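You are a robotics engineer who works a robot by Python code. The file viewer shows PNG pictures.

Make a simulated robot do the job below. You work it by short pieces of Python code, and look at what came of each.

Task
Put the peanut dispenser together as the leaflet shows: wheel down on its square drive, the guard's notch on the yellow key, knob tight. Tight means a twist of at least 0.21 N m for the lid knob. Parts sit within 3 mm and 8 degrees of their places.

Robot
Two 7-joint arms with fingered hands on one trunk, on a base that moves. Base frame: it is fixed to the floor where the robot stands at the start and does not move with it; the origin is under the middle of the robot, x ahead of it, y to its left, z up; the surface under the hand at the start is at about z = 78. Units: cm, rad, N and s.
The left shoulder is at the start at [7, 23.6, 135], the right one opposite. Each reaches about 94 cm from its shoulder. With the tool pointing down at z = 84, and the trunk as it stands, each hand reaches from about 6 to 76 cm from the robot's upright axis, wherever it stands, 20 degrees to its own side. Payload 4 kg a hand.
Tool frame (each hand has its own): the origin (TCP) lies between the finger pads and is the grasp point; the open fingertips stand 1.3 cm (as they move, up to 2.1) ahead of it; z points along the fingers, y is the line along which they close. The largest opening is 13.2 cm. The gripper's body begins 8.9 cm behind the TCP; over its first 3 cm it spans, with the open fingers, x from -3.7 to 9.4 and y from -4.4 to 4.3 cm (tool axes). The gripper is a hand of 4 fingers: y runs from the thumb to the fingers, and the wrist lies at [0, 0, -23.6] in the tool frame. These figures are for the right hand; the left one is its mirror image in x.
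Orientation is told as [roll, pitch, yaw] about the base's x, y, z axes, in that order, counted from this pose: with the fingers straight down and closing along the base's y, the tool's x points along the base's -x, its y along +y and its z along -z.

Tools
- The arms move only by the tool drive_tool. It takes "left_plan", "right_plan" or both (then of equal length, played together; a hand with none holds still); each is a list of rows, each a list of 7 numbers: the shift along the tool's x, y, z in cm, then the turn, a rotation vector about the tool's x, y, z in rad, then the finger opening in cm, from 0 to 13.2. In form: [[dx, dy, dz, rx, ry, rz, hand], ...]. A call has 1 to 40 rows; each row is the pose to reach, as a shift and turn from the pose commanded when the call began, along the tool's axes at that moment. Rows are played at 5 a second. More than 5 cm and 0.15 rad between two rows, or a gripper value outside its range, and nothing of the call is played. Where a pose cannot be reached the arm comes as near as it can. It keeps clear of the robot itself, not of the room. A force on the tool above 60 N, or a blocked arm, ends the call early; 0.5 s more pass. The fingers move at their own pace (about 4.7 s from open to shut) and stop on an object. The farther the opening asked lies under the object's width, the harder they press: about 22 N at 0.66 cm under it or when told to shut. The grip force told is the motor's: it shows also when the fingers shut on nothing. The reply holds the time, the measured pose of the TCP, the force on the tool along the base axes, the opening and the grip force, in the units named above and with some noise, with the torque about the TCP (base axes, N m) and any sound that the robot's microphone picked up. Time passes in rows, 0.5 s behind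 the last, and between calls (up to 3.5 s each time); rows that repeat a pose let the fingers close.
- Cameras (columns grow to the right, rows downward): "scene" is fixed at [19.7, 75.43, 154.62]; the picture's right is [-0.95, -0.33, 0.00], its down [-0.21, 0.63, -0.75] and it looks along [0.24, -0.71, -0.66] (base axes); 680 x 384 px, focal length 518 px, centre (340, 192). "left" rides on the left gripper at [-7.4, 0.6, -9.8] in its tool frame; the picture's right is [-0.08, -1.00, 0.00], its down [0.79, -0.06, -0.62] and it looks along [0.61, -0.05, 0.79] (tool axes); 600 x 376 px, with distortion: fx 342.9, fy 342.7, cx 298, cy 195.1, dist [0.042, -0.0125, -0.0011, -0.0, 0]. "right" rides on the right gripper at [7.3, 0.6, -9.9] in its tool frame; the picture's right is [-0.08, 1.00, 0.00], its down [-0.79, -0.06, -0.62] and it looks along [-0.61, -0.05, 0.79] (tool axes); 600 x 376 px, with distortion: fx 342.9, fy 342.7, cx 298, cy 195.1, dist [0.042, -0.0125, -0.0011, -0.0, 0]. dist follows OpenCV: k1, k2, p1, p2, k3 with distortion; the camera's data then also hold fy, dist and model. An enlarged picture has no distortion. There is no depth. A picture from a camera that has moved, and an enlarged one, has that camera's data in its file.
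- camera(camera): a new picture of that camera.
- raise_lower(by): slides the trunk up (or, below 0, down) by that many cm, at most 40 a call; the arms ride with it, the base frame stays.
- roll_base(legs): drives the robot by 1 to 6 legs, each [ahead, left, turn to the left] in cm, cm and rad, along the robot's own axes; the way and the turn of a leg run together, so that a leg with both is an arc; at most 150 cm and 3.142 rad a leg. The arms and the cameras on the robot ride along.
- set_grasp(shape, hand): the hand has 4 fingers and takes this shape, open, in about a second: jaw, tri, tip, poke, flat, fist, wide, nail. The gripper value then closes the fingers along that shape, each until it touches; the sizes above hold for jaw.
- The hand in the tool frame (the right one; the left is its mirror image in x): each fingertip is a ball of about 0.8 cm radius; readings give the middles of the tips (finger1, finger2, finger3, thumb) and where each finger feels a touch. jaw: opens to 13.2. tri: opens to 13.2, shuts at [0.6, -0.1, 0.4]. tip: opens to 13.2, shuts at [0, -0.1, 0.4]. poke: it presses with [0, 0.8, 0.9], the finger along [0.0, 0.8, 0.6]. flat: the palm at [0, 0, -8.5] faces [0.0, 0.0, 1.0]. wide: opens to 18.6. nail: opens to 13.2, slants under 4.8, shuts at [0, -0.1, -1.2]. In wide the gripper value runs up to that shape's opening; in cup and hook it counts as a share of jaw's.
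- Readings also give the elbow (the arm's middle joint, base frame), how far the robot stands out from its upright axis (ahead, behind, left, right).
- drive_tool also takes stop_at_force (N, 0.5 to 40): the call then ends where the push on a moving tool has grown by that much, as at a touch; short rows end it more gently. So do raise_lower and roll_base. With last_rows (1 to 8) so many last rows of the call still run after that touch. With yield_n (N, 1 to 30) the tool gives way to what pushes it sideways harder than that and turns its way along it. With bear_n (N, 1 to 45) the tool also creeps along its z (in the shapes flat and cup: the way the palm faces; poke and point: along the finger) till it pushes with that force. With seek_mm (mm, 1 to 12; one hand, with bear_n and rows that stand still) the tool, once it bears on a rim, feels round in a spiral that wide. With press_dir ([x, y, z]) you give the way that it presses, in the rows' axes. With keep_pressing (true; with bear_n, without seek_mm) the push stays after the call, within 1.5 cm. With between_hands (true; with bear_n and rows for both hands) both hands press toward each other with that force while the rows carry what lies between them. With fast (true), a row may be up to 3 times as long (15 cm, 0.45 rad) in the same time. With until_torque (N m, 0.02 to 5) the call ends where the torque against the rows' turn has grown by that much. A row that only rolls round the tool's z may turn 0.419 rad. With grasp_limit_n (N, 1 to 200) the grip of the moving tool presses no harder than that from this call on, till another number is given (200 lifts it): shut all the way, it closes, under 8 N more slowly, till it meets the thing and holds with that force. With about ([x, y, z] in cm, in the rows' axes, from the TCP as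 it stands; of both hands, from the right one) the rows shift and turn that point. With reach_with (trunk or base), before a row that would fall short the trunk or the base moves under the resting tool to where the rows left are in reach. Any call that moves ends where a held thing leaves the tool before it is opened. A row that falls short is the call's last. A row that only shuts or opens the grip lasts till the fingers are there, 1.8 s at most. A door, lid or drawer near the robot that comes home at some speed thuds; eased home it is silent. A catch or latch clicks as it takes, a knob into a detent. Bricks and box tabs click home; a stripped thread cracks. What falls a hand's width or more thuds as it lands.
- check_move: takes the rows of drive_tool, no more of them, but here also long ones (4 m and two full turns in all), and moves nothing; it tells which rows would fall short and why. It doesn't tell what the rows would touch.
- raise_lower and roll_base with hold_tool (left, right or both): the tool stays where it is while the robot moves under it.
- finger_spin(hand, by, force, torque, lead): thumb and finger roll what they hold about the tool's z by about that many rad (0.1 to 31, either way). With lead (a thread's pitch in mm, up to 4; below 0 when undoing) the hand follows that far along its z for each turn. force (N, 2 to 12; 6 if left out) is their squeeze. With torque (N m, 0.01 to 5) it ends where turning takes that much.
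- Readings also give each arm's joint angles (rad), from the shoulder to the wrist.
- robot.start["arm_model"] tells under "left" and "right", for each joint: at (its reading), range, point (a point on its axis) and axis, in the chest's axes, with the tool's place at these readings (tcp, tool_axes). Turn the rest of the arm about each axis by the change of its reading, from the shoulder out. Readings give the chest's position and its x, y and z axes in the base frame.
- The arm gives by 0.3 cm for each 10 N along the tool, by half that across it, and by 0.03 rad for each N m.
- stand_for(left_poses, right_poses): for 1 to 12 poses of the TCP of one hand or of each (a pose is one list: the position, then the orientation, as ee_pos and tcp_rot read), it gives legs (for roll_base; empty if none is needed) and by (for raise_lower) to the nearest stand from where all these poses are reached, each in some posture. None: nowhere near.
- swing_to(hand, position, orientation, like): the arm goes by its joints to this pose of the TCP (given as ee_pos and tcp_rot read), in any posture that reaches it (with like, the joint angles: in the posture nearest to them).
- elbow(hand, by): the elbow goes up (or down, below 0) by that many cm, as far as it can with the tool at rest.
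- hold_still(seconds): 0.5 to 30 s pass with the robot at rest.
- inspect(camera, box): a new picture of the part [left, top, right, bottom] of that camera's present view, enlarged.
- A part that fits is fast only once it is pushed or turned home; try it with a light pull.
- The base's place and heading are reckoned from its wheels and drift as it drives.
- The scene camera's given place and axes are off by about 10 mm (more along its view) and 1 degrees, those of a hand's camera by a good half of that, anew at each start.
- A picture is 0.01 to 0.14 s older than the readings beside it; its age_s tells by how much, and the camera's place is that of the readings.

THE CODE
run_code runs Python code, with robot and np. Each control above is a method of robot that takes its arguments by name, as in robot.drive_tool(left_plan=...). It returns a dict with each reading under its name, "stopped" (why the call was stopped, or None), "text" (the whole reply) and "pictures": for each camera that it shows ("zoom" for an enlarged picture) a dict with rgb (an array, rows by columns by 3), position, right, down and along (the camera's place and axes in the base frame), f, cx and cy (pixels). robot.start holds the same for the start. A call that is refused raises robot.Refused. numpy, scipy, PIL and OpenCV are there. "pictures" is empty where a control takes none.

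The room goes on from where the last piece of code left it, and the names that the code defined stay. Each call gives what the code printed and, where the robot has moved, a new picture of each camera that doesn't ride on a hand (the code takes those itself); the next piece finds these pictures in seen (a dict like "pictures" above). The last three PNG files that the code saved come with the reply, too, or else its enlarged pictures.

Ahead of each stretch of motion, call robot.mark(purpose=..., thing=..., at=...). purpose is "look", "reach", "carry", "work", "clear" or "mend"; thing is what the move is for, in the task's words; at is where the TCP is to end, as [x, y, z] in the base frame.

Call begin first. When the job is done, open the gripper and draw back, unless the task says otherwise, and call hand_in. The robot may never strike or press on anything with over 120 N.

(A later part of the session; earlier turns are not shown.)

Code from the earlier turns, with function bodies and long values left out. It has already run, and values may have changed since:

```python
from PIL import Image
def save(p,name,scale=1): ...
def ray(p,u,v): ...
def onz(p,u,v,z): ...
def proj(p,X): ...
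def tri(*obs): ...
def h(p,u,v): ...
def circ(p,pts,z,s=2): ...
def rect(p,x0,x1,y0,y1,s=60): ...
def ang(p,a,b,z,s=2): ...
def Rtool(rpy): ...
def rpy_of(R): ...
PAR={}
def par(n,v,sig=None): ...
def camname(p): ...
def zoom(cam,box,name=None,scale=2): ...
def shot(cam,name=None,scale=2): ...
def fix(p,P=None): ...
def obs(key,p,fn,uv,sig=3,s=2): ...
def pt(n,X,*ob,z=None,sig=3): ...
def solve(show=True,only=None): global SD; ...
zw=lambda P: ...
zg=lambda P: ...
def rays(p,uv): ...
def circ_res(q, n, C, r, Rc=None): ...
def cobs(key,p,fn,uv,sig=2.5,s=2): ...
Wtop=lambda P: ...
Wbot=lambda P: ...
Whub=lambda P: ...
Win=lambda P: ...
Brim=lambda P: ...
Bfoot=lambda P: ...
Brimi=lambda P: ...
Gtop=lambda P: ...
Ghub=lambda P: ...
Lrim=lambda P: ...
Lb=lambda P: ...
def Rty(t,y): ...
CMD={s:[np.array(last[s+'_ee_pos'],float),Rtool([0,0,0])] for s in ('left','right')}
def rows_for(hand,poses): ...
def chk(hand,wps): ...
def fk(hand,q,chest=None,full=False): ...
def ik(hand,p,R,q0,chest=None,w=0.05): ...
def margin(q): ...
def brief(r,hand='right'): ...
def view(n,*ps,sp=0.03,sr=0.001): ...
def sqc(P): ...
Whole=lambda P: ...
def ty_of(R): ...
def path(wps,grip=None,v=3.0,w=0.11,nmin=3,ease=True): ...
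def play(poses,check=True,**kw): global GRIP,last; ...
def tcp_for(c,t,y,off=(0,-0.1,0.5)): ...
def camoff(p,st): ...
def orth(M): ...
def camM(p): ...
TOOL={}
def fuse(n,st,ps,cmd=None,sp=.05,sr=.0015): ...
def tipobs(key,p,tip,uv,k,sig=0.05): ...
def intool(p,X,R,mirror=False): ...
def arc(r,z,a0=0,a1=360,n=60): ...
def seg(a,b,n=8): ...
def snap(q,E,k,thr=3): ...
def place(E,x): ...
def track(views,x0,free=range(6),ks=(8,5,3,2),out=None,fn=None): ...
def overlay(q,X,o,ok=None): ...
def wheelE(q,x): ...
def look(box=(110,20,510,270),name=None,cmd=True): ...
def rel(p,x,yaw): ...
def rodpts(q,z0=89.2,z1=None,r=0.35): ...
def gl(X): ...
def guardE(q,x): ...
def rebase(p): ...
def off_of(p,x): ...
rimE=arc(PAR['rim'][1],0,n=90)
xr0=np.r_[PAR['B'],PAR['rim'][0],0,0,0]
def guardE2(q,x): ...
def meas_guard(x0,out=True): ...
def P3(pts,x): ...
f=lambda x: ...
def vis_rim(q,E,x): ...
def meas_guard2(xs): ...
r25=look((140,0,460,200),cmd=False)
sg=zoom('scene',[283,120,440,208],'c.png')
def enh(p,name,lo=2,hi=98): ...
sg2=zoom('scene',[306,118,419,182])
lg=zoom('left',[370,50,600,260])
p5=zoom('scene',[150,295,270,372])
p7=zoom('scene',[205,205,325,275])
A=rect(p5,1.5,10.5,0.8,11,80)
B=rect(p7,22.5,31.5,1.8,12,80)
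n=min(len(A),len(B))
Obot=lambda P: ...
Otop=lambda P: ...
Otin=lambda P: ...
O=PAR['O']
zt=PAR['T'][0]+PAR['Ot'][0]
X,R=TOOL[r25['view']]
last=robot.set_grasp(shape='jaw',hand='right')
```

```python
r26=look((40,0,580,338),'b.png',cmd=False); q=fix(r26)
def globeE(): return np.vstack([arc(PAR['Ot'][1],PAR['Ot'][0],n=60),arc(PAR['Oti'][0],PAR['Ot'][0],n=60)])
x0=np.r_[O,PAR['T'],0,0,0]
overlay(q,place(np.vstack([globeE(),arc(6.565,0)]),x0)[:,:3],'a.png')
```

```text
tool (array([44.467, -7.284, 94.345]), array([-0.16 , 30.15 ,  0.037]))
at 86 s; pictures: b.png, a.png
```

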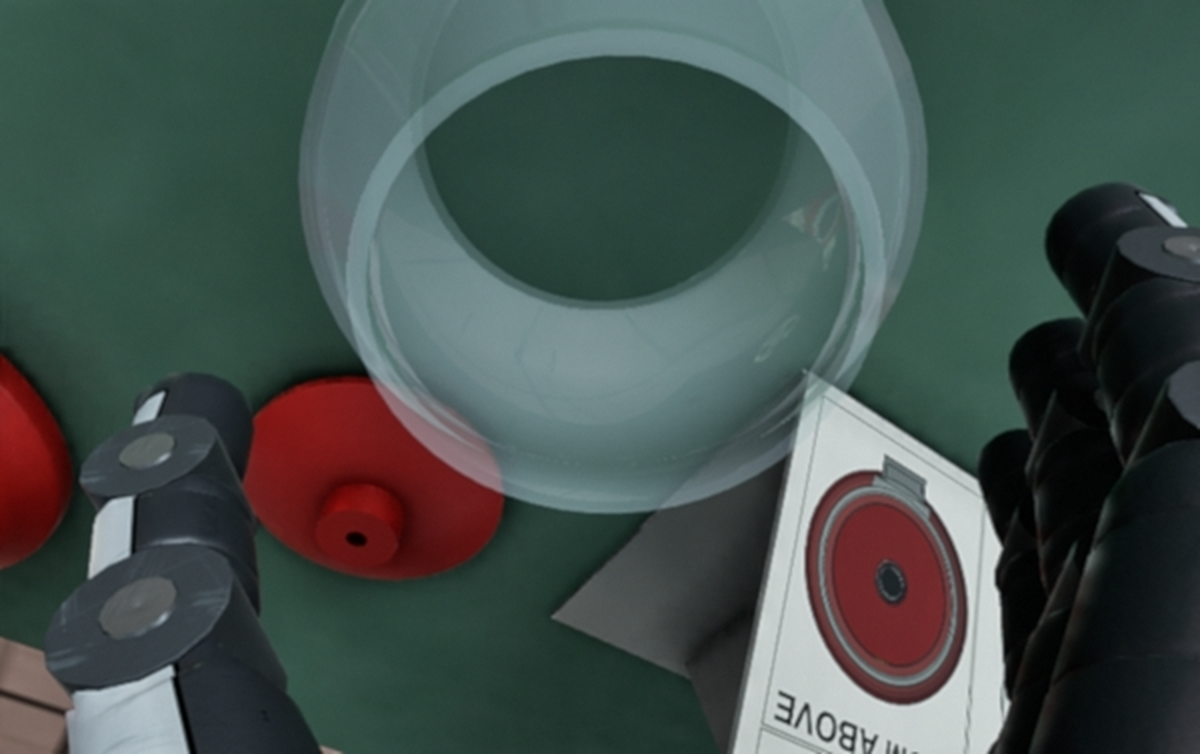

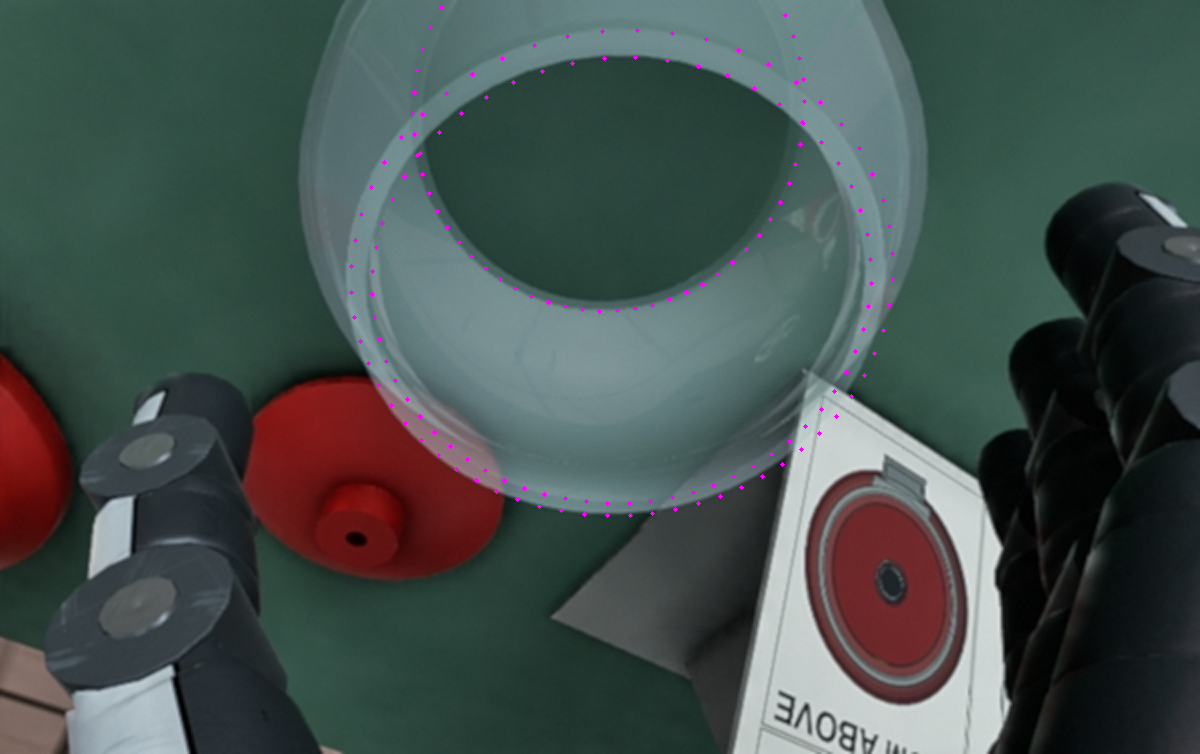

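```python
pt('lidh',None,(r26,356,539)); pt('lk',None,(r26,891,582)); pt('lc',None,(r26,808,371),sig=5)
cobs('Ot',r26,Otop,[(346,285),(620,28),(886,275),(615,514)]); cobs('Oti',r26,Otin,[(620,55)]); cobs('Ob',r26,Obot,[(605,309),(412,110),(799,100)])
solve(['right','O','Ob','Ot','Oti','T','B','L','lidh',r26['view']])
def fixn(p): return fix({k:v for k,v in p.items() if k!='view'})
q=fixn(r26); x0=np.r_[PAR['O'],PAR['T'],0,0,0]; xo=track([(q,globeE())],x0,free=[0,1,2],ks=(4,3,2))
X,R=TOOL[r26['view']]; CMD['right']=[X.copy(),orth(R+CMD['right'][1])]
go=tcp_for((xo[0],xo[1],xo[2]+PAR['Ot'][0]-0.7),0,30,off=(0,-0.05,0.45)); print(go)
robot.mark(purpose='reach',thing='globe',at=list(go[:3]))
play(path([go],grip=12.6,v=1.0))
r27=look((40,0,580,338),cmd=False); q=fix(r27); xo27=track([(q,globeE())],xo,free=[0,1,2],ks=(6,4,3,2),out=['a.png']); rel(r27,xo27+[0,0,PAR['Ot'][0],0,0,0],30)
```

```text
right [-0.633  0.145 -0.929  0.002 -0.018 -0.001] +- [0.053 0.04  0.048 0.002 0.003 0.002]
O [44.863 -7.075] +- [0.052 0.058]
Ob [6.546] +- [0.04]
Ot [12.48   5.591] +- [0.066 0.026]
Oti [5.171] +- [0.034]
T [78.098] +- [0.085]
B [ 69.786 -31.166] +- [0.096 0.072]
L [63.007 -9.836] +- [0.094 0.083]
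lidh [63.006 -9.836 82.182] +- [0.094 0.083 0.1  ]
v31 [ 0.015  0.012 -0.01  -0.     0.     0.   ] +- [0.046 0.043 0.046 0.001 0.001 0.001]
cost 32.47535828748403 546 big: []
fit [44.886 -7.102 78.066  0.     0.     0.   ] n 113 med 0.23
(np.float64(44.86109179097018), np.float64(-7.058930980500046), np.float64(90.29625307894027), 0, 30)
t 87.6 stop None pos [44.83, -7.09, 90.29] rot [-0.23 -0.17 30.14] F [0.8, -0.6, 0.3] Tq [0.03, 0.04, 0.0] open 12.58 grip 0.0
  tips [[2.35, 7.08, 0.42], [0.02, 7.13, 0.48], [-2.27, 7.06, 0.44], [0.0, -7.27, 0.38]] q [1.557, 0.349, -2.014, 1.986, -1.162, -0.195, 1.075]
  extra {"right joints allow a turn about the tool's z of": [1.92, -4.189]}
  cmd [44.861 -7.059 90.296] pics []
tool (array([44.827, -7.07 , 90.232]), array([ 0.244, 30.108, -0.187]))
fit [44.878 -7.106 78.085  0.     0.     0.   ] n 112 med 0.24
part - pinch (fwd,left,up) [0.024 0.045 0.773] yaw rel -30.107927244926323
at 88 s; pictures: scene, a.png
```

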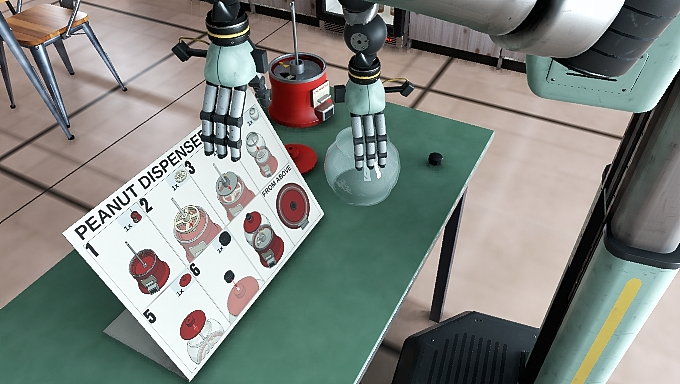

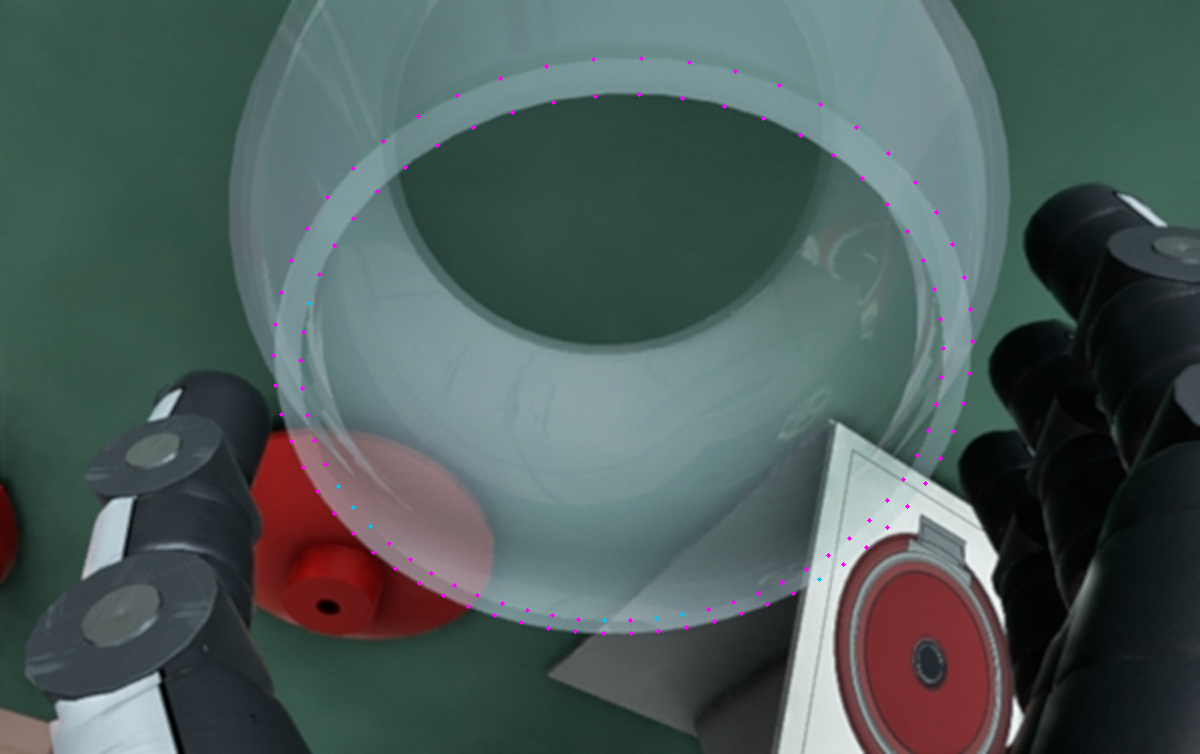

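```python
c,R=CMD['right']
play([(c,R,9.5)]*8,grasp_limit_n=12)
def meas_globe(x0,free=range(6),out='a.png',ks=(8,6,4,3,2)):
    p=look((40,0,580,338),cmd=False); q=fix(p); a=np.degrees(np.arctan2(*(x0[:2]-q['position'][:2])[::-1]))
    x=track([(q,np.vstack([globeE(),arc(PAR['Ob'][0],0,a-90,a+90,30)]))],x0,free=[i for i in free if i!=5],ks=ks,out=[out]); rel(p,x+[0,0,PAR['Ot'][0],0,0,0],30); return p,x
r28,xo28=meas_globe(xo27)
```

```text
t 90.4 stop None pos [44.8, -7.06, 90.27] rot [ 0.06 -0.23 30.14] F [0.5, 0.5, 0.9] Tq [0.07, 0.04, 0.04] open 9.99 grip 11.9
  tips [[2.29, 5.5, 0.58], [-0.09, 5.94, 0.43], [-2.33, 5.47, 0.52], [-0.05, -6.37, 0.39]] q [1.557, 0.351, -2.014, 1.986, -1.161, -0.195, 1.073]
  extra {'left_mean force': [-0.1, 0.06, 0.0], 'right_mean force': [-0.22, 0.35, 0.07], 'right_touch': [[2.09, 4.94, 0.63], [0.15, 5.37, 0.48], [-1.98, 5.01, 0.51], [-0.1, -5.69, -0.01]], "right joints allow a turn about the tool's z of": [1.92, -4.189]}
  cmd [44.861 -7.059 90.296] pics []
tool (array([44.783, -7.076, 90.271]), array([ 0.258, 30.157,  0.032]))
fit [44.886 -7.164 78.147  0.144 -0.069  0.   ] n 137 med 0.21
part - pinch (fwd,left,up) [ 0.043 -0.028  0.796] yaw rel -30.156705101623142
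at 90 s; pictures: scene, a.png
```

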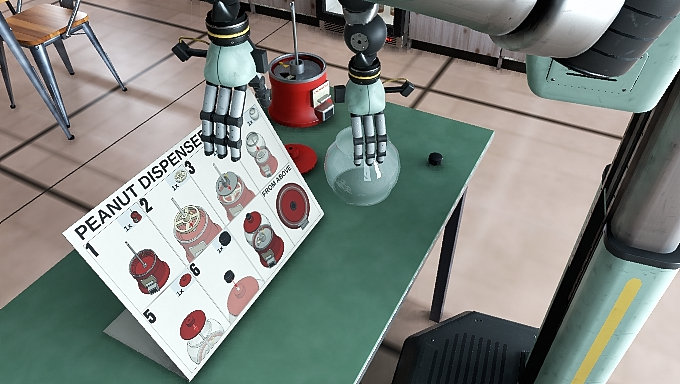

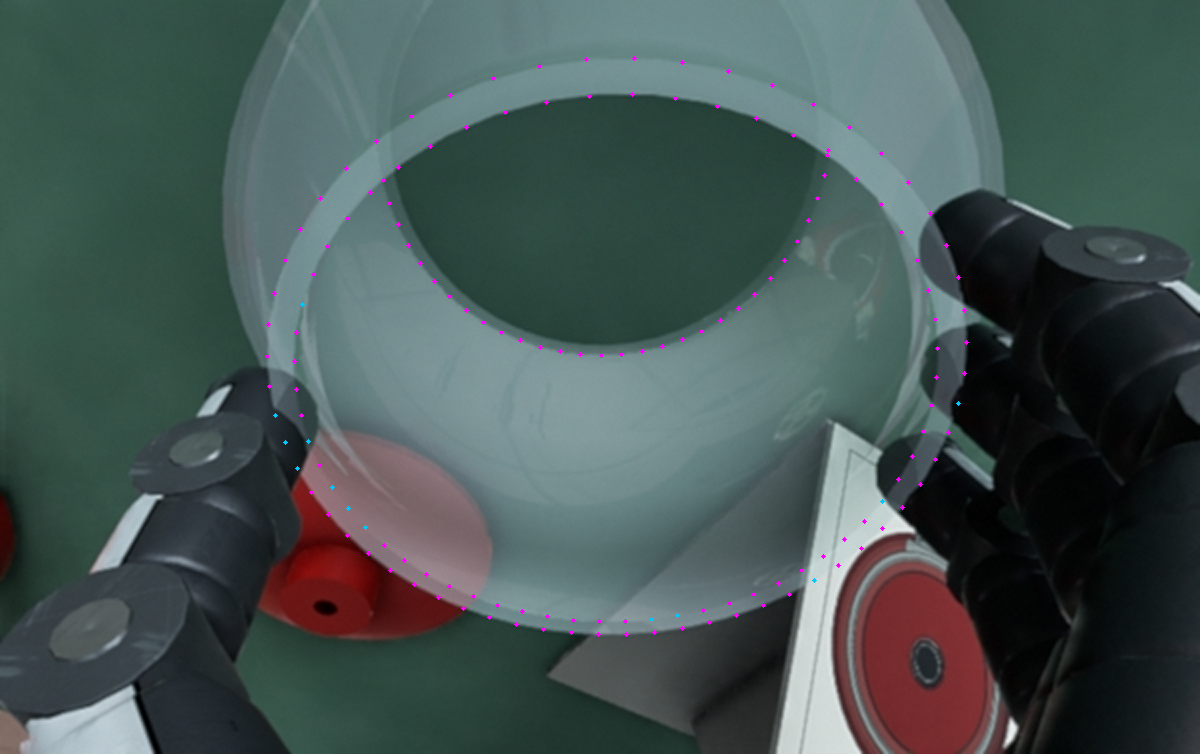

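```python
robot.mark(purpose='carry',thing='globe',at=[69.7,-31.1,102.4])
c=CMD['right'][0]
ps=path([(c[0],c[1],c[2]+1.5,0,30)],v=0.7); ps+=[ps[-1]]*4
play(ps)
r29,xo29=meas_globe(xo28+[0,0,1.5,0,0,0])
```

```text
t 92.3 stop None pos [44.76, -6.98, 91.82] rot [-0.06 -0.23 30.14] F [0.5, 0.0, -3.3] Tq [0.02, 0.03, -0.01] open 9.98 grip 12.0
  tips [[2.29, 5.5, 0.58], [-0.09, 5.94, 0.43], [-2.33, 5.47, 0.52], [-0.05, -6.37, 0.39]] q [1.585, 0.358, -1.991, 2.018, -1.187, -0.173, 1.1]
  extra {'left_mean force': [-0.3, -0.18, -0.01], 'right_mean force': [-0.14, 0.3, -2.96], 'right_touch': [[2.07, 4.91, 0.57], [0.12, 5.35, 0.54], [-1.95, 4.89, 0.48], [0.0, -5.72, -0.03]], "right joints allow a turn about the tool's z of": [1.92, -4.189]}
  cmd [44.861 -7.059 91.796] pics []
tool (array([44.726, -7.068, 91.805]), array([ 0.221, 30.121, -0.089]))
fit [44.79  -7.225 79.662 -0.136  0.152  0.   ] n 128 med 0.22
part - pinch (fwd,left,up) [-0.025 -0.066  0.777] yaw rel -30.12107038449299
at 92 s; pictures: scene, a.png
```

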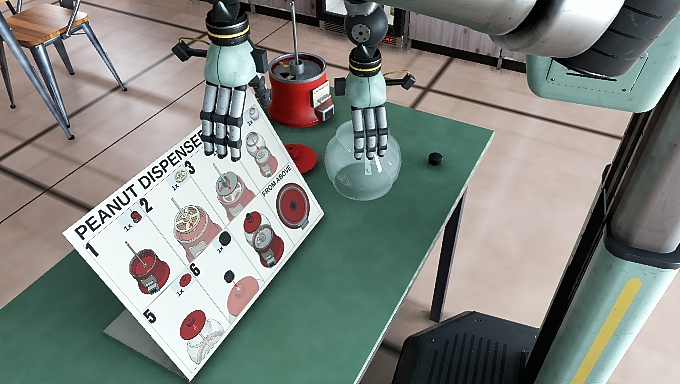

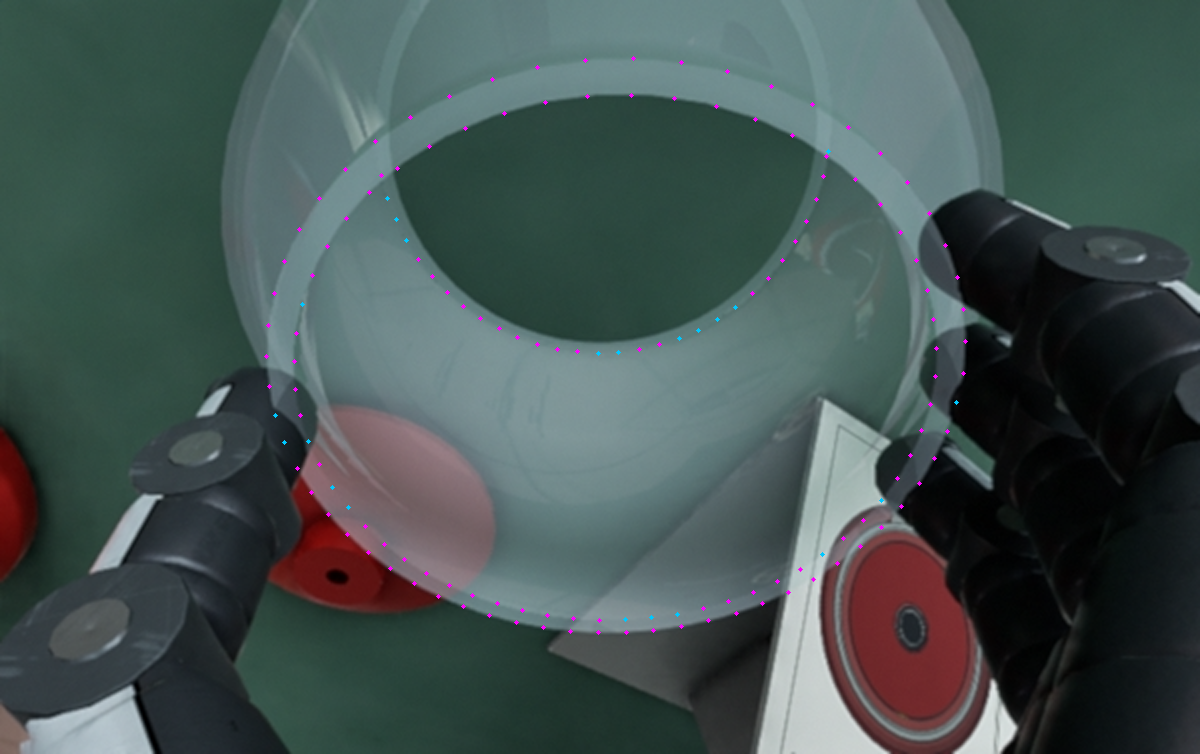

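```python
offO=off_of(r29,xo29)
hv=tcp_for((69.79,-31.16,92.3),0,30,off=offO); print(hv)
ps=path([(47,-10,103,0,30),(54,-17.5,117,0,30),(60,-23.5,121.5,0,30),(66.5,-29,121.7,0,30),(hv[0]-.3,hv[1]+.2,119.5,0,30),(hv[0],hv[1],114,0,30),hv],v=2.1)
print(len(ps)); print(np.array([np.r_[np.linalg.norm(p[0][:2]-PAR['B']),p[0][2]-12.15] for p in ps]).round(1).tolist())
play(ps)
```

```text
(np.float64(69.77672450453467), np.float64(-30.99659625956528), np.float64(104.44232666494196), 0, 30)
34
[[34.5, 80.4], [34.2, 81.9], [33.6, 83.9], [33.0, 85.9], [32.3, 87.9], [31.6, 89.7], [30.8, 91.6], [29.9, 93.4], [28.8, 95.2], [27.7, 97.1], [26.5, 98.8], [25.2, 100.5], [23.8, 102.1], [22.4, 103.5], [20.9, 104.8], [19.3, 106.1], [17.6, 107.3], [15.7, 108.4], [13.7, 109.1], [11.8, 109.4], [9.7, 109.5], [7.6, 109.5], [5.5, 109.5], [3.5, 109.5], [1.4, 108.5], [0.4, 107.0], [0.3, 105.1], [0.2, 102.9], [0.2, 100.8], [0.2, 98.7], [0.2, 96.6], [0.2, 94.6], [0.2, 93.0], [0.2, 92.3]]
t 100.1 stop None pos [69.78, -30.87, 104.56] rot [-0.06 -0.23 30.25] F [-1.2, 0.5, -3.2] Tq [0.02, 0.0, -0.03] open 9.94 grip 11.7
  tips [[2.29, 5.5, 0.58], [-0.09, 5.94, 0.43], [-2.33, 5.47, 0.52], [-0.05, -6.37, 0.39]] q [1.904, 0.532, -2.229, 1.216, -1.201, 0.428, 0.145]
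  extra {'right_touch': [[2.11, 4.83, 0.55], [0.07, 5.48, 0.46], [-2.01, 4.98, 0.59], [-0.11, -5.7, -0.04]], "right joints allow a turn about the tool's z of": [2.967, -3.316]}
  cmd [ 69.777 -30.997 104.442] pics []
at 100 s; pictures: scene
```

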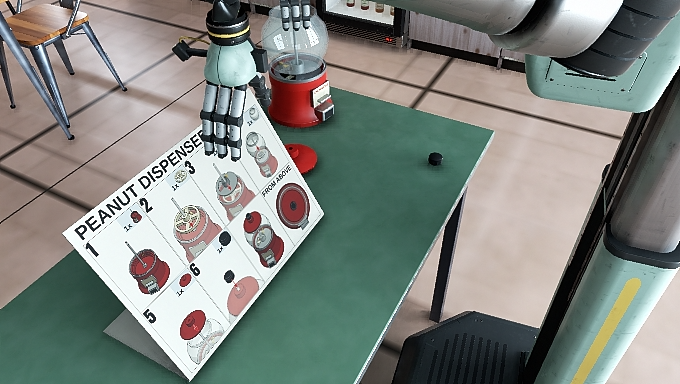

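```python
r30=look((130,0,480,220),'c.png',cmd=False); X,R=TOOL[r30['view']]; x0=np.r_[X+R@offO,xo29[3:]]
r30a,xo30=meas_globe(x0,ks=(3,2,2))
q=fix(r30); xr=track([(q,rimE)],xr0,free=[0,1],ks=(6,4,3,2)); print('rod tip px',proj(q,PAR['rod'])*2)
overlay(q,np.vstack([place(arc(PAR['Ob'][0],0),xo30)[:,:3],place(rimE,xr)[:,:3]]),'a.png')
s30=zoom('scene',[225,5,375,90]); q=fix(s30); overlay(q,place(np.vstack([arc(PAR['Ob'][0],0),arc(PAR['Ot'][1],PAR['Ot'][0])]),xo30)[:,:3],'b.png')
print(xo30[:3]-xr[:3])
```

```text
tool (array([ 69.78 , -30.911, 104.656]), array([ 0.252, 30.212, -0.077]))
tool (array([ 69.78 , -30.911, 104.656]), array([ 0.252, 30.212, -0.077]))
fit [ 69.91  -30.965  92.516   0.297  -0.199   0.   ] n 124 med 0.24
part - pinch (fwd,left,up) [ 0.083 -0.011  0.779] yaw rel -30.21220121616336
fit [ 69.925 -31.108  91.087   0.      0.      0.   ] n 56 med 0.27
rod tip px [[630.243 793.821]]
[-0.015  0.143  1.429]
at 100 s; pictures: c.png, a.png, b.png
```

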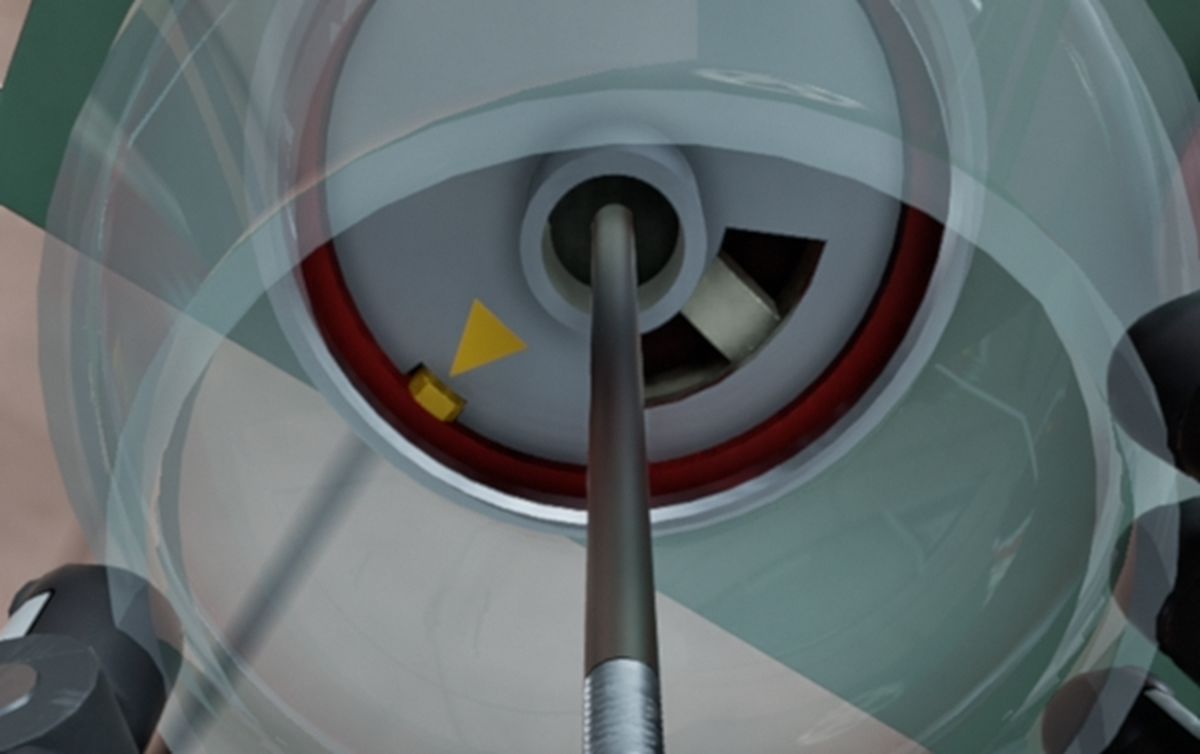

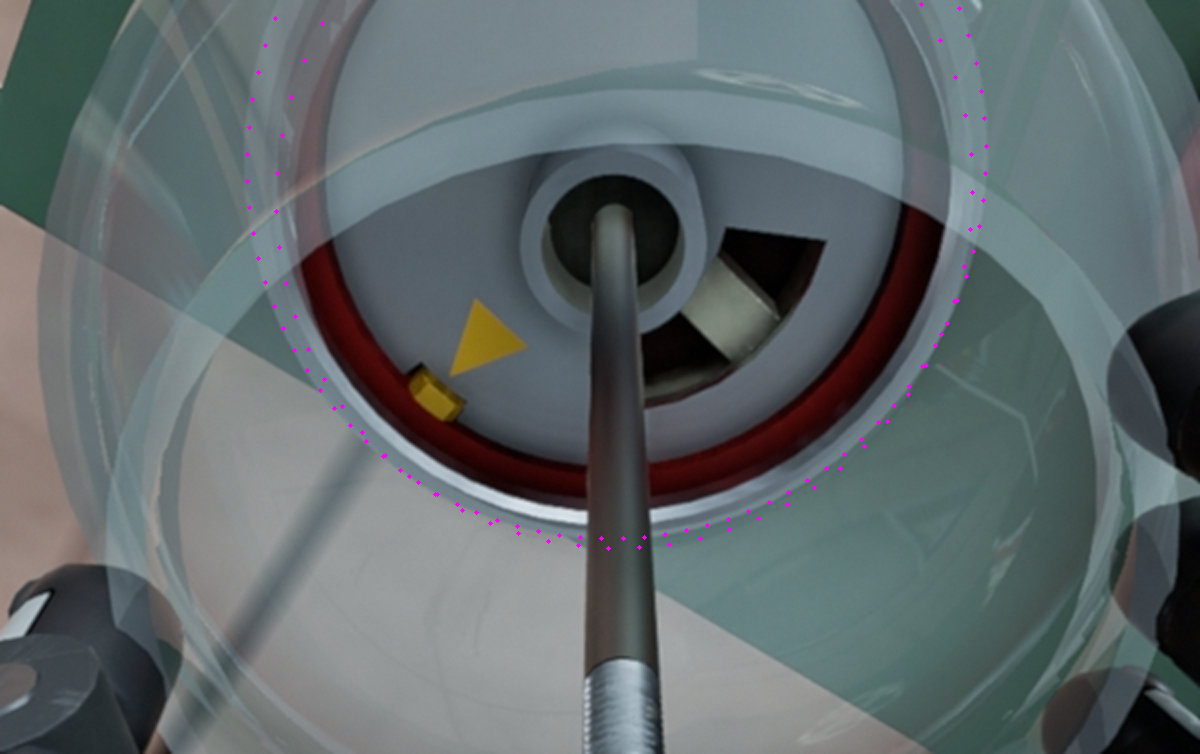

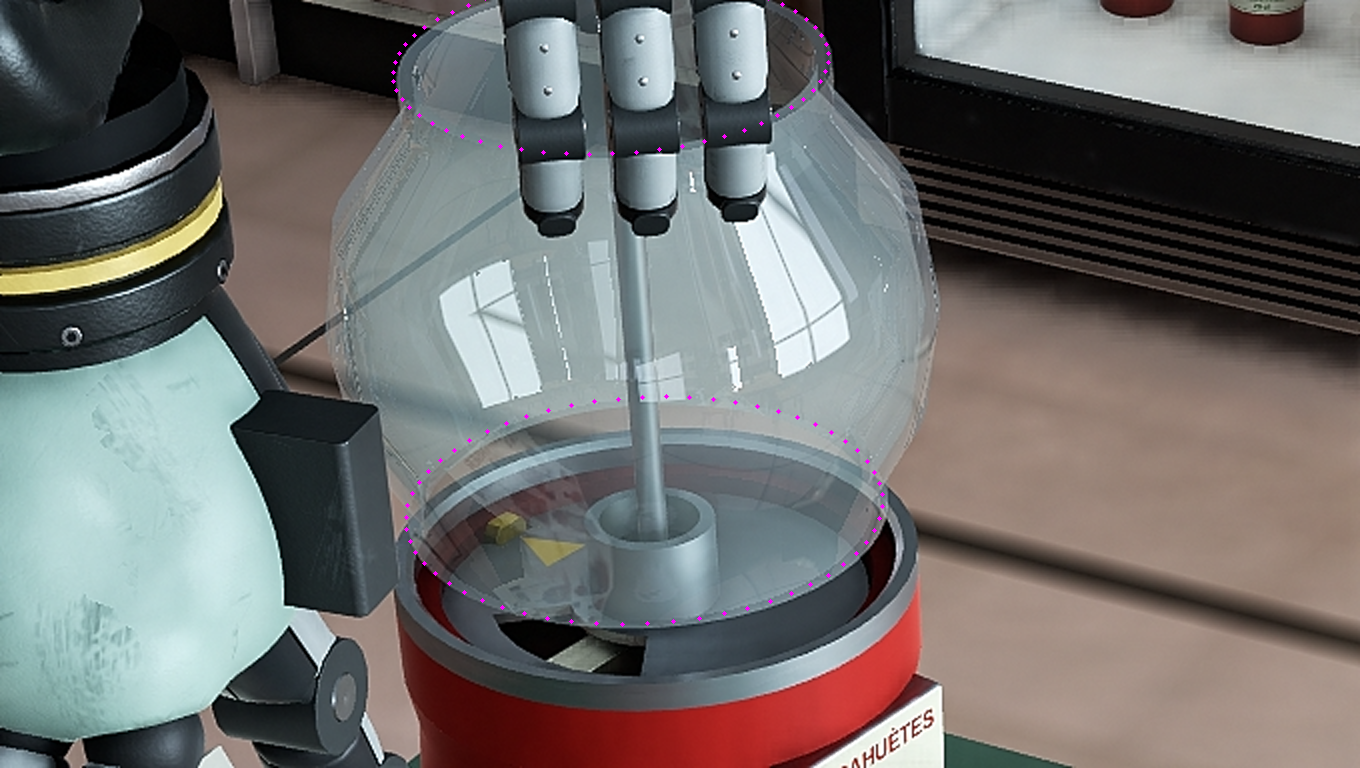

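```python
c=CMD['right'][0]
play(path([(c[0],c[1]-.14,c[2]-.9,0,30),(c[0],c[1]-.14,c[2]-2.5,0,30)],v=0.25),stop_at_force=4)
X=np.array(last['right_ee_pos']); x0=np.r_[X+Rtool(last['right_tcp_rot'])@offO,0,0,0]
r31,xo31=meas_globe(x0,ks=(5,3,2,2))
s31=zoom('scene',[225,5,375,90],'c.png'); q=fix(s31); x1=np.r_[PAR['B'],xo31[2],0,0,0]
track([(q,globeE())],x1,free=[0,2,3,4],ks=(4,3,2),out=['b.png'])
```

```text
t 103.4 stop stopped in row 13 (right hand): the force on the tool changed by as much as was asked; the commanded pose now lies on the row's line, as far along as the tool got pos [69.72, -31.04, 102.44] rot [-0.06 -0.23 30.14] F [0.9, 0.1, -2.1] Tq [0.03, -0.01, 0.02] open 9.93 grip 11.7
  tips [[2.29, 5.5, 0.58], [-0.09, 5.94, 0.43], [-2.33, 5.47, 0.52], [-0.05, -6.37, 0.39]] q [1.861, 0.532, -2.227, 1.203, -1.173, 0.405, 0.147]
  extra {'right_touch': [[2.11, 4.89, 0.56], [0.04, 5.4, 0.44], [-2.08, 4.97, 0.5], [-0.09, -5.73, 0.02]], "right joints allow a turn about the tool's z of": [2.967, -3.316], 'stopped in row 13 (right hand)': "the force on the tool changed by as much as was asked; the commanded pose now lies on the row's line, as far along as the tool got"}
  cmd [ 69.72 -31.04 102.44] pics []
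tool (array([ 69.772, -31.061, 102.452]), array([ 0.266, 30.153, -0.046]))
fit [ 69.893 -31.131  90.323   0.209  -0.164   0.   ] n 130 med 0.25
part - pinch (fwd,left,up) [ 0.068 -0.02   0.79 ] yaw rel -30.152886000313508
fit [ 69.761 -31.166  90.311  -0.105  -0.107   0.   ] n 96 med 0.23
at 103 s; pictures: scene, a.png, c.png, b.png
```

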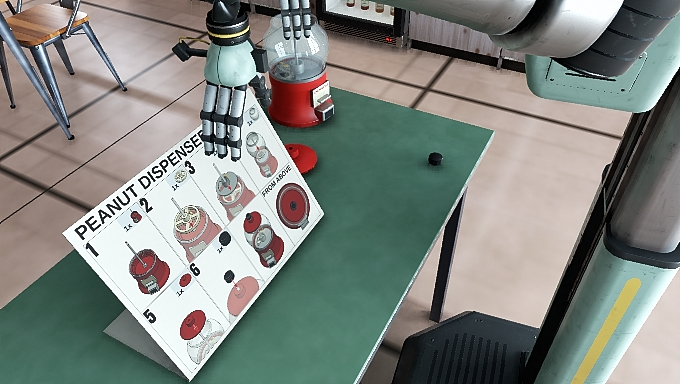

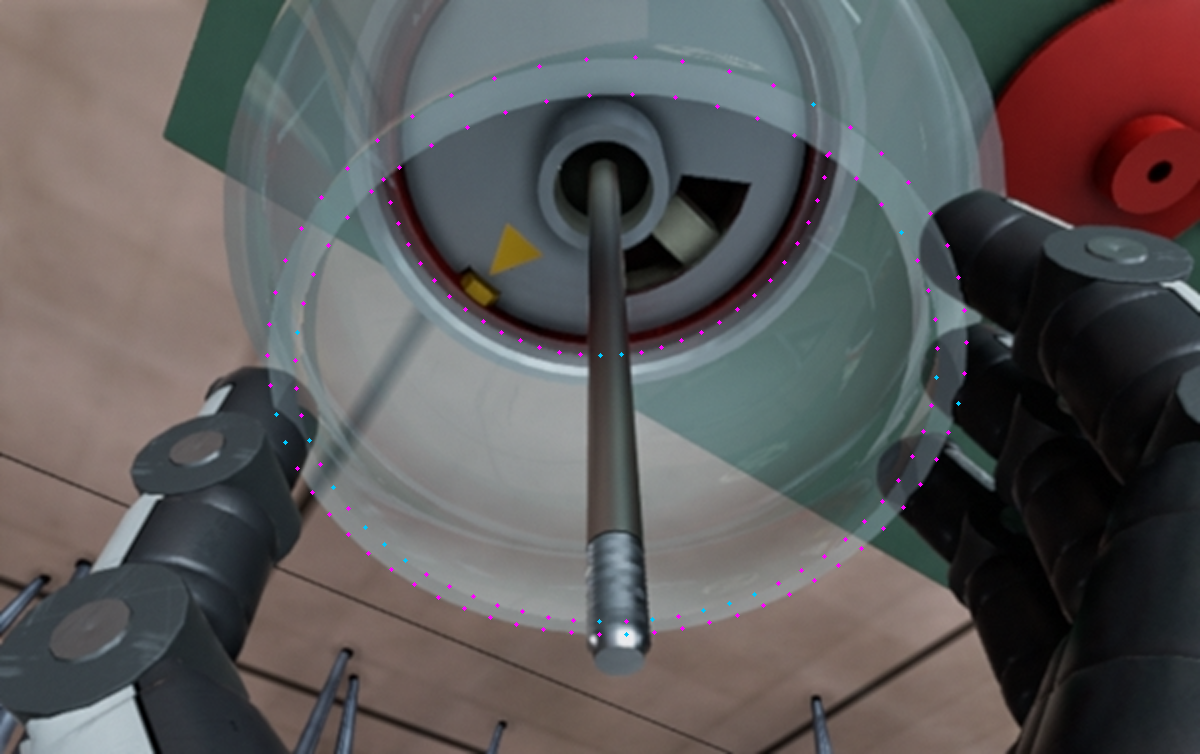

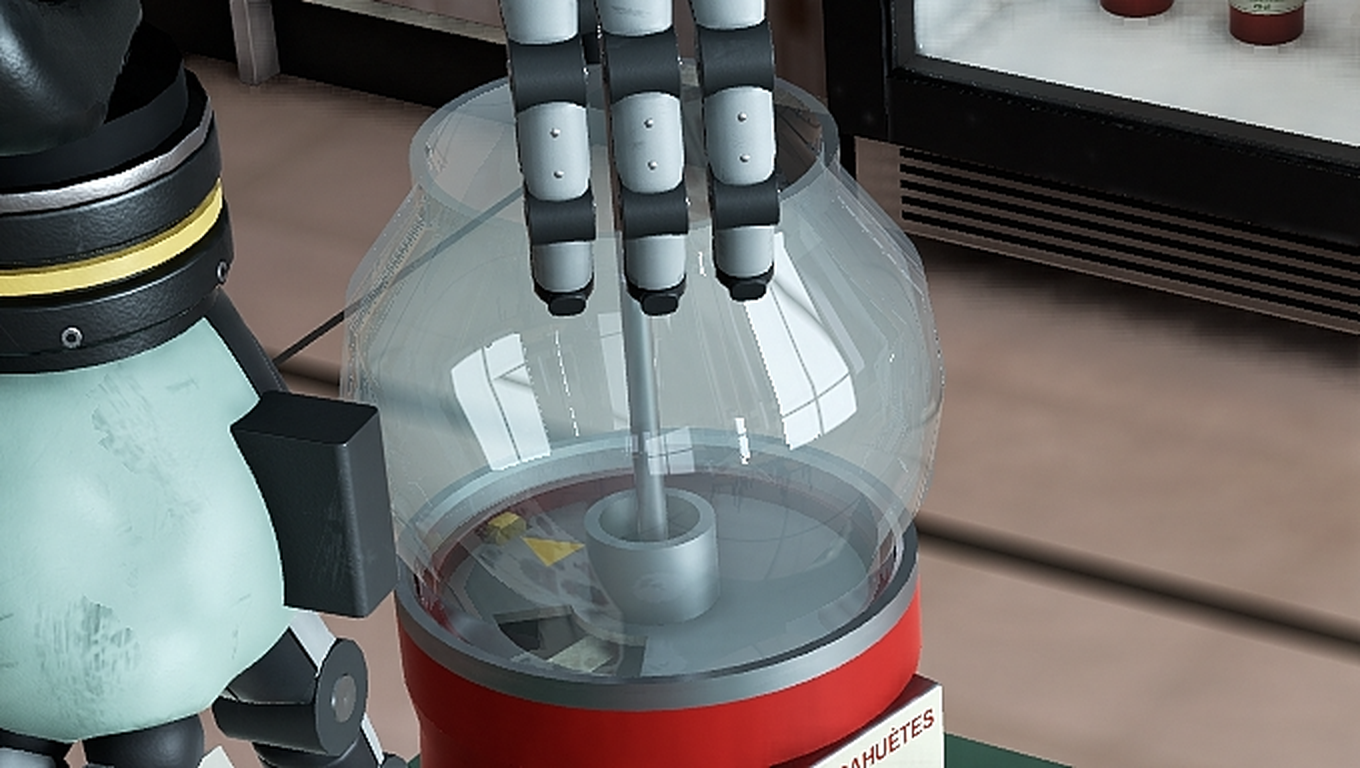

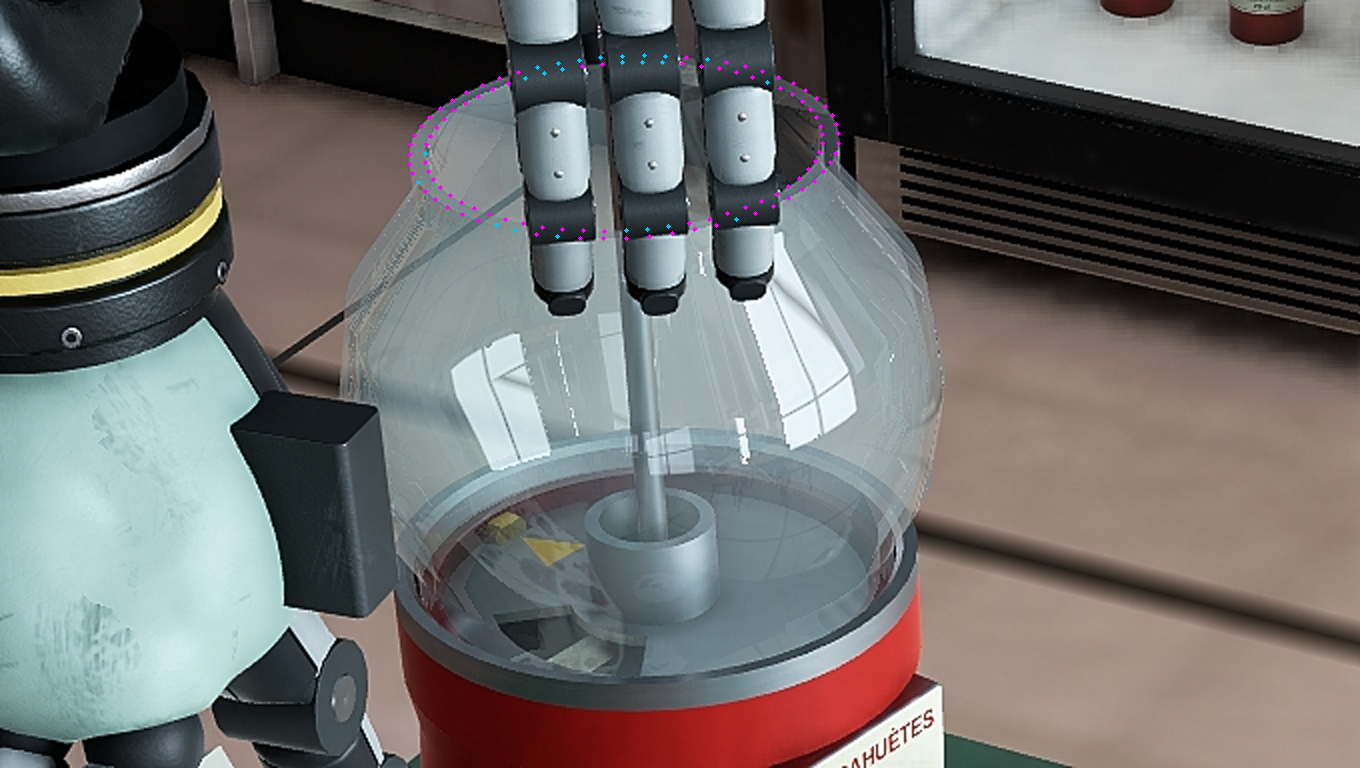

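```python
X,R=TOOL[r31['view']]; CMD['right']=[X.copy(),orth(R+Rty(0,30))]; c,R=CMD['right']
pt('rod',None,(r31,619,661)); pt('lidh',None,(r31,1160,171))
robot.mark(purpose='clear',thing='globe',at=[c[0],c[1],111.5])
play([(c,R,13.2),(c+[0,0,.05],R,13.2),(c+[0,0,.15],R,13.2)]+path([(c[0],c[1],111.5,0,30)],grip=13.2,v=2.2))
r32=look((130,0,480,220),'b.png',cmd=False)
Lh=PAR['lidh']; robot.mark(purpose='reach',thing='lid',at=[Lh[0],Lh[1],Lh[2]-.15])
play(path([(66,-21,111,0,26),(62.3,-12,103,0,21),(62,-10.3,94,0,20),(Lh[0]-.4,Lh[1]-.15,Lh[2]+3.3,0,20)],grip=5.6,v=2.8))
r33=look((110,20,510,270),'a.png',cmd=False)
```

```text
t 107.2 stop None pos [69.54, -31.01, 111.36] rot [-0.06 -0.23 30.14] F [1.2, 0.2, -0.3] Tq [-0.02, 0.01, -0.01] open 13.18 grip 0.1
  tips [[2.3, 7.4, 0.61], [0.0, 7.37, 0.53], [-2.31, 7.37, 0.5], [-0.01, -7.56, 0.44]] q [2.009, 0.529, -2.204, 1.204, -1.325, 0.487, 0.093]
  extra {"right joints allow a turn about the tool's z of": [2.967, -3.142]}
  cmd [ 69.772 -31.061 111.5  ] pics []
tool (array([ 69.559, -31.048, 111.38 ]), array([ 0.3  , 30.137, -0.135]))
t 111.7 stop None pos [62.48, -9.97, 85.44] rot [-0.11 -0.11 19.88] F [0.5, 0.3, 0.4] Tq [-0.02, 0.0, 0.02] open 5.54 grip 0.1
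  tips [[2.34, 3.56, 0.55], [-0.04, 3.47, 0.47], [-2.3, 3.56, 0.52], [-0.01, -3.85, 0.42]] q [1.522, 0.222, -2.131, 1.281, -1.004, 0.101, 0.756]
  extra {"right joints allow a turn about the tool's z of": [2.618, -4.014]}
  cmd [62.606 -9.986 85.482] pics []
tool (array([62.477, -9.977, 85.451]), array([ 0.162, 19.872, -0.104]))
at 112 s; pictures: scene, b.png, a.png
```

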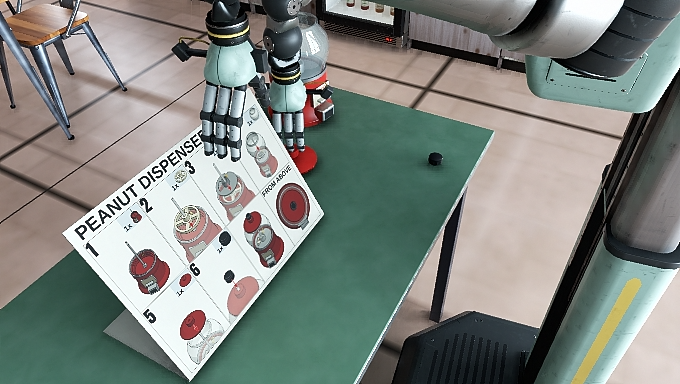

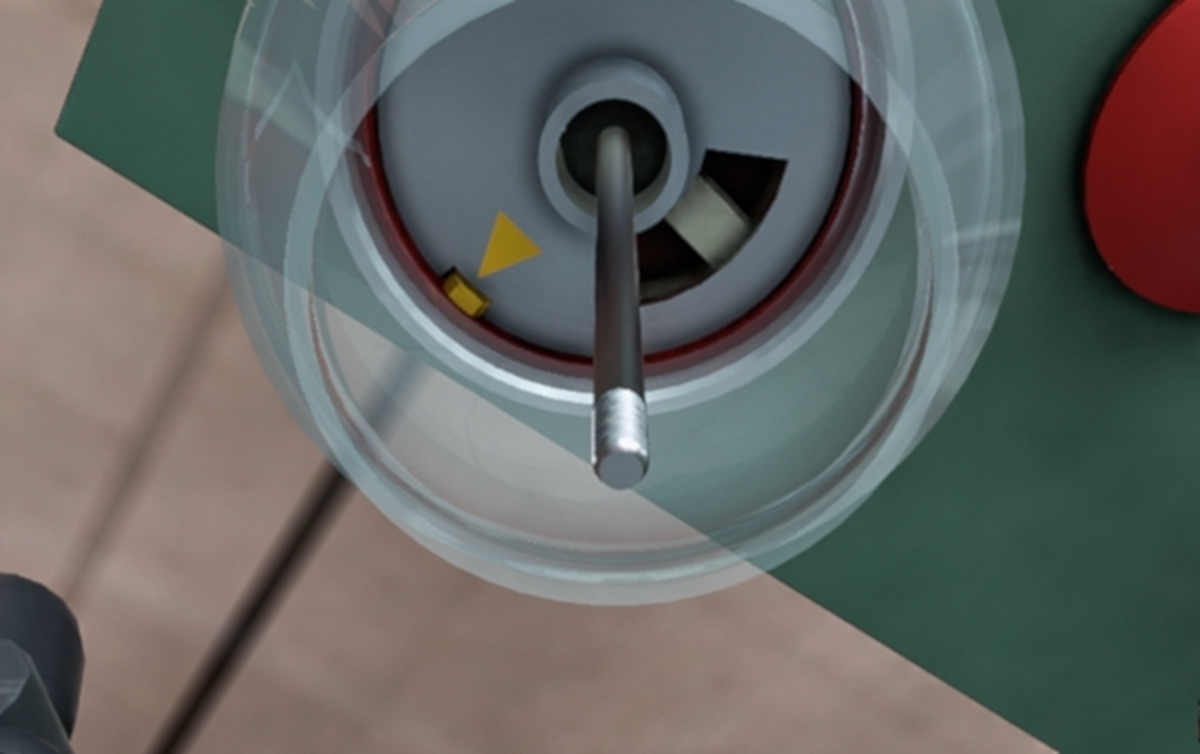

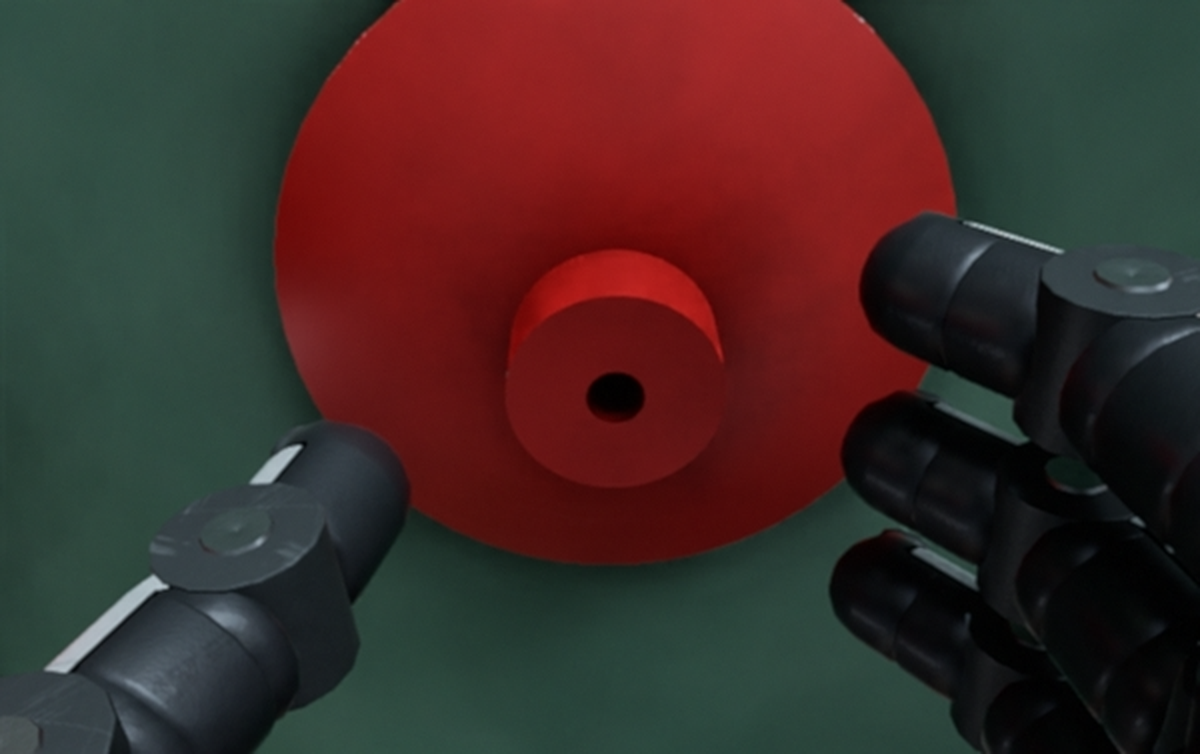

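```python
pt('rod',None,(r32,621,470)); pt('lidh',None,(r33,615,397)); pt('tc',None,(r32,56,132),z=lambda P:P['T'])
cobs('L',r33,Lrim,[(274,250),(615,566),(957,215),(392,2),(843,2)]); cobs('Lb',r33,Lb,[(504,390),(617,295),(613,488)])
par('lbh',1.5); par('lhole',.45)
cobs('Lbb',r33,lambda P:(P['L'],P['lidh'][2]-P['lbh'],P['lb']),[(617,249)]); cobs('Lh',r33,lambda P:(P['L'],P['lidh'][2],P['lhole']),[(585,397),(645,397),(615,372),(615,422)])
solve(['right','T','B','rod','L','lidh','lrim','lb','lbh','lhole',r33['view']])
LH=PAR['lidh'][2]-PAR['T'][0]
def lidE(q,x):
    a=np.degrees(np.arctan2(*(q['position'][:2]-x[:2])[::-1]))
    return np.vstack([arc(PAR['lrim'][1],PAR['lrim'][0],n=72),arc(PAR['lb'][0],LH,n=30),arc(PAR['lhole'][0],LH,n=16),arc(PAR['lb'][0],LH-PAR['lbh'][0],a-55,a+55,10)])
q=fixn(r33); x0=np.r_[PAR['L'],PAR['T'],0,0,0]; xl=track([(q,lidE(q,x0))],x0,free=[0,1,2],ks=(4,3,2))
X,R=TOOL[r33['view']]; CMD['right']=[X.copy(),orth(R+CMD['right'][1])]
gl_=tcp_for((xl[0],xl[1],xl[2]+LH-0.55),0,20,off=(0,-0.05,0.45)); print(gl_)
```

```text
right [-0.625  0.132 -0.911  0.002 -0.019 -0.001] +- [0.039 0.036 0.047 0.002 0.002 0.002]
T [78.079] +- [0.072]
B [ 69.84  -31.186] +- [0.058 0.042]
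rod [ 69.834 -31.19  107.377] +- [0.058 0.041 0.065]
L [63.036 -9.857] +- [0.054 0.05 ]
lidh [63.035 -9.855 82.189] +- [0.056 0.052 0.078]
lrim [1.09  5.913] +- [0.084 0.026]
lb [1.7] +- [0.018]
lbh [1.62] +- [0.11]
lhole [0.453] +- [0.021]
v39 [ 0.025  0.015  0.021 -0.     0.     0.   ] +- [0.042 0.039 0.047 0.001 0.001 0.001]
cost 35.485713828125036 617 big: []
fit [63.045 -9.873 78.047  0.     0.     0.   ] n 100 med 0.22
(np.float64(63.02832252982781), np.float64(-9.826429192418708), np.float64(82.05737515604208), 0, 20)
at 112 s; pictures: none, as the robot has not moved
```

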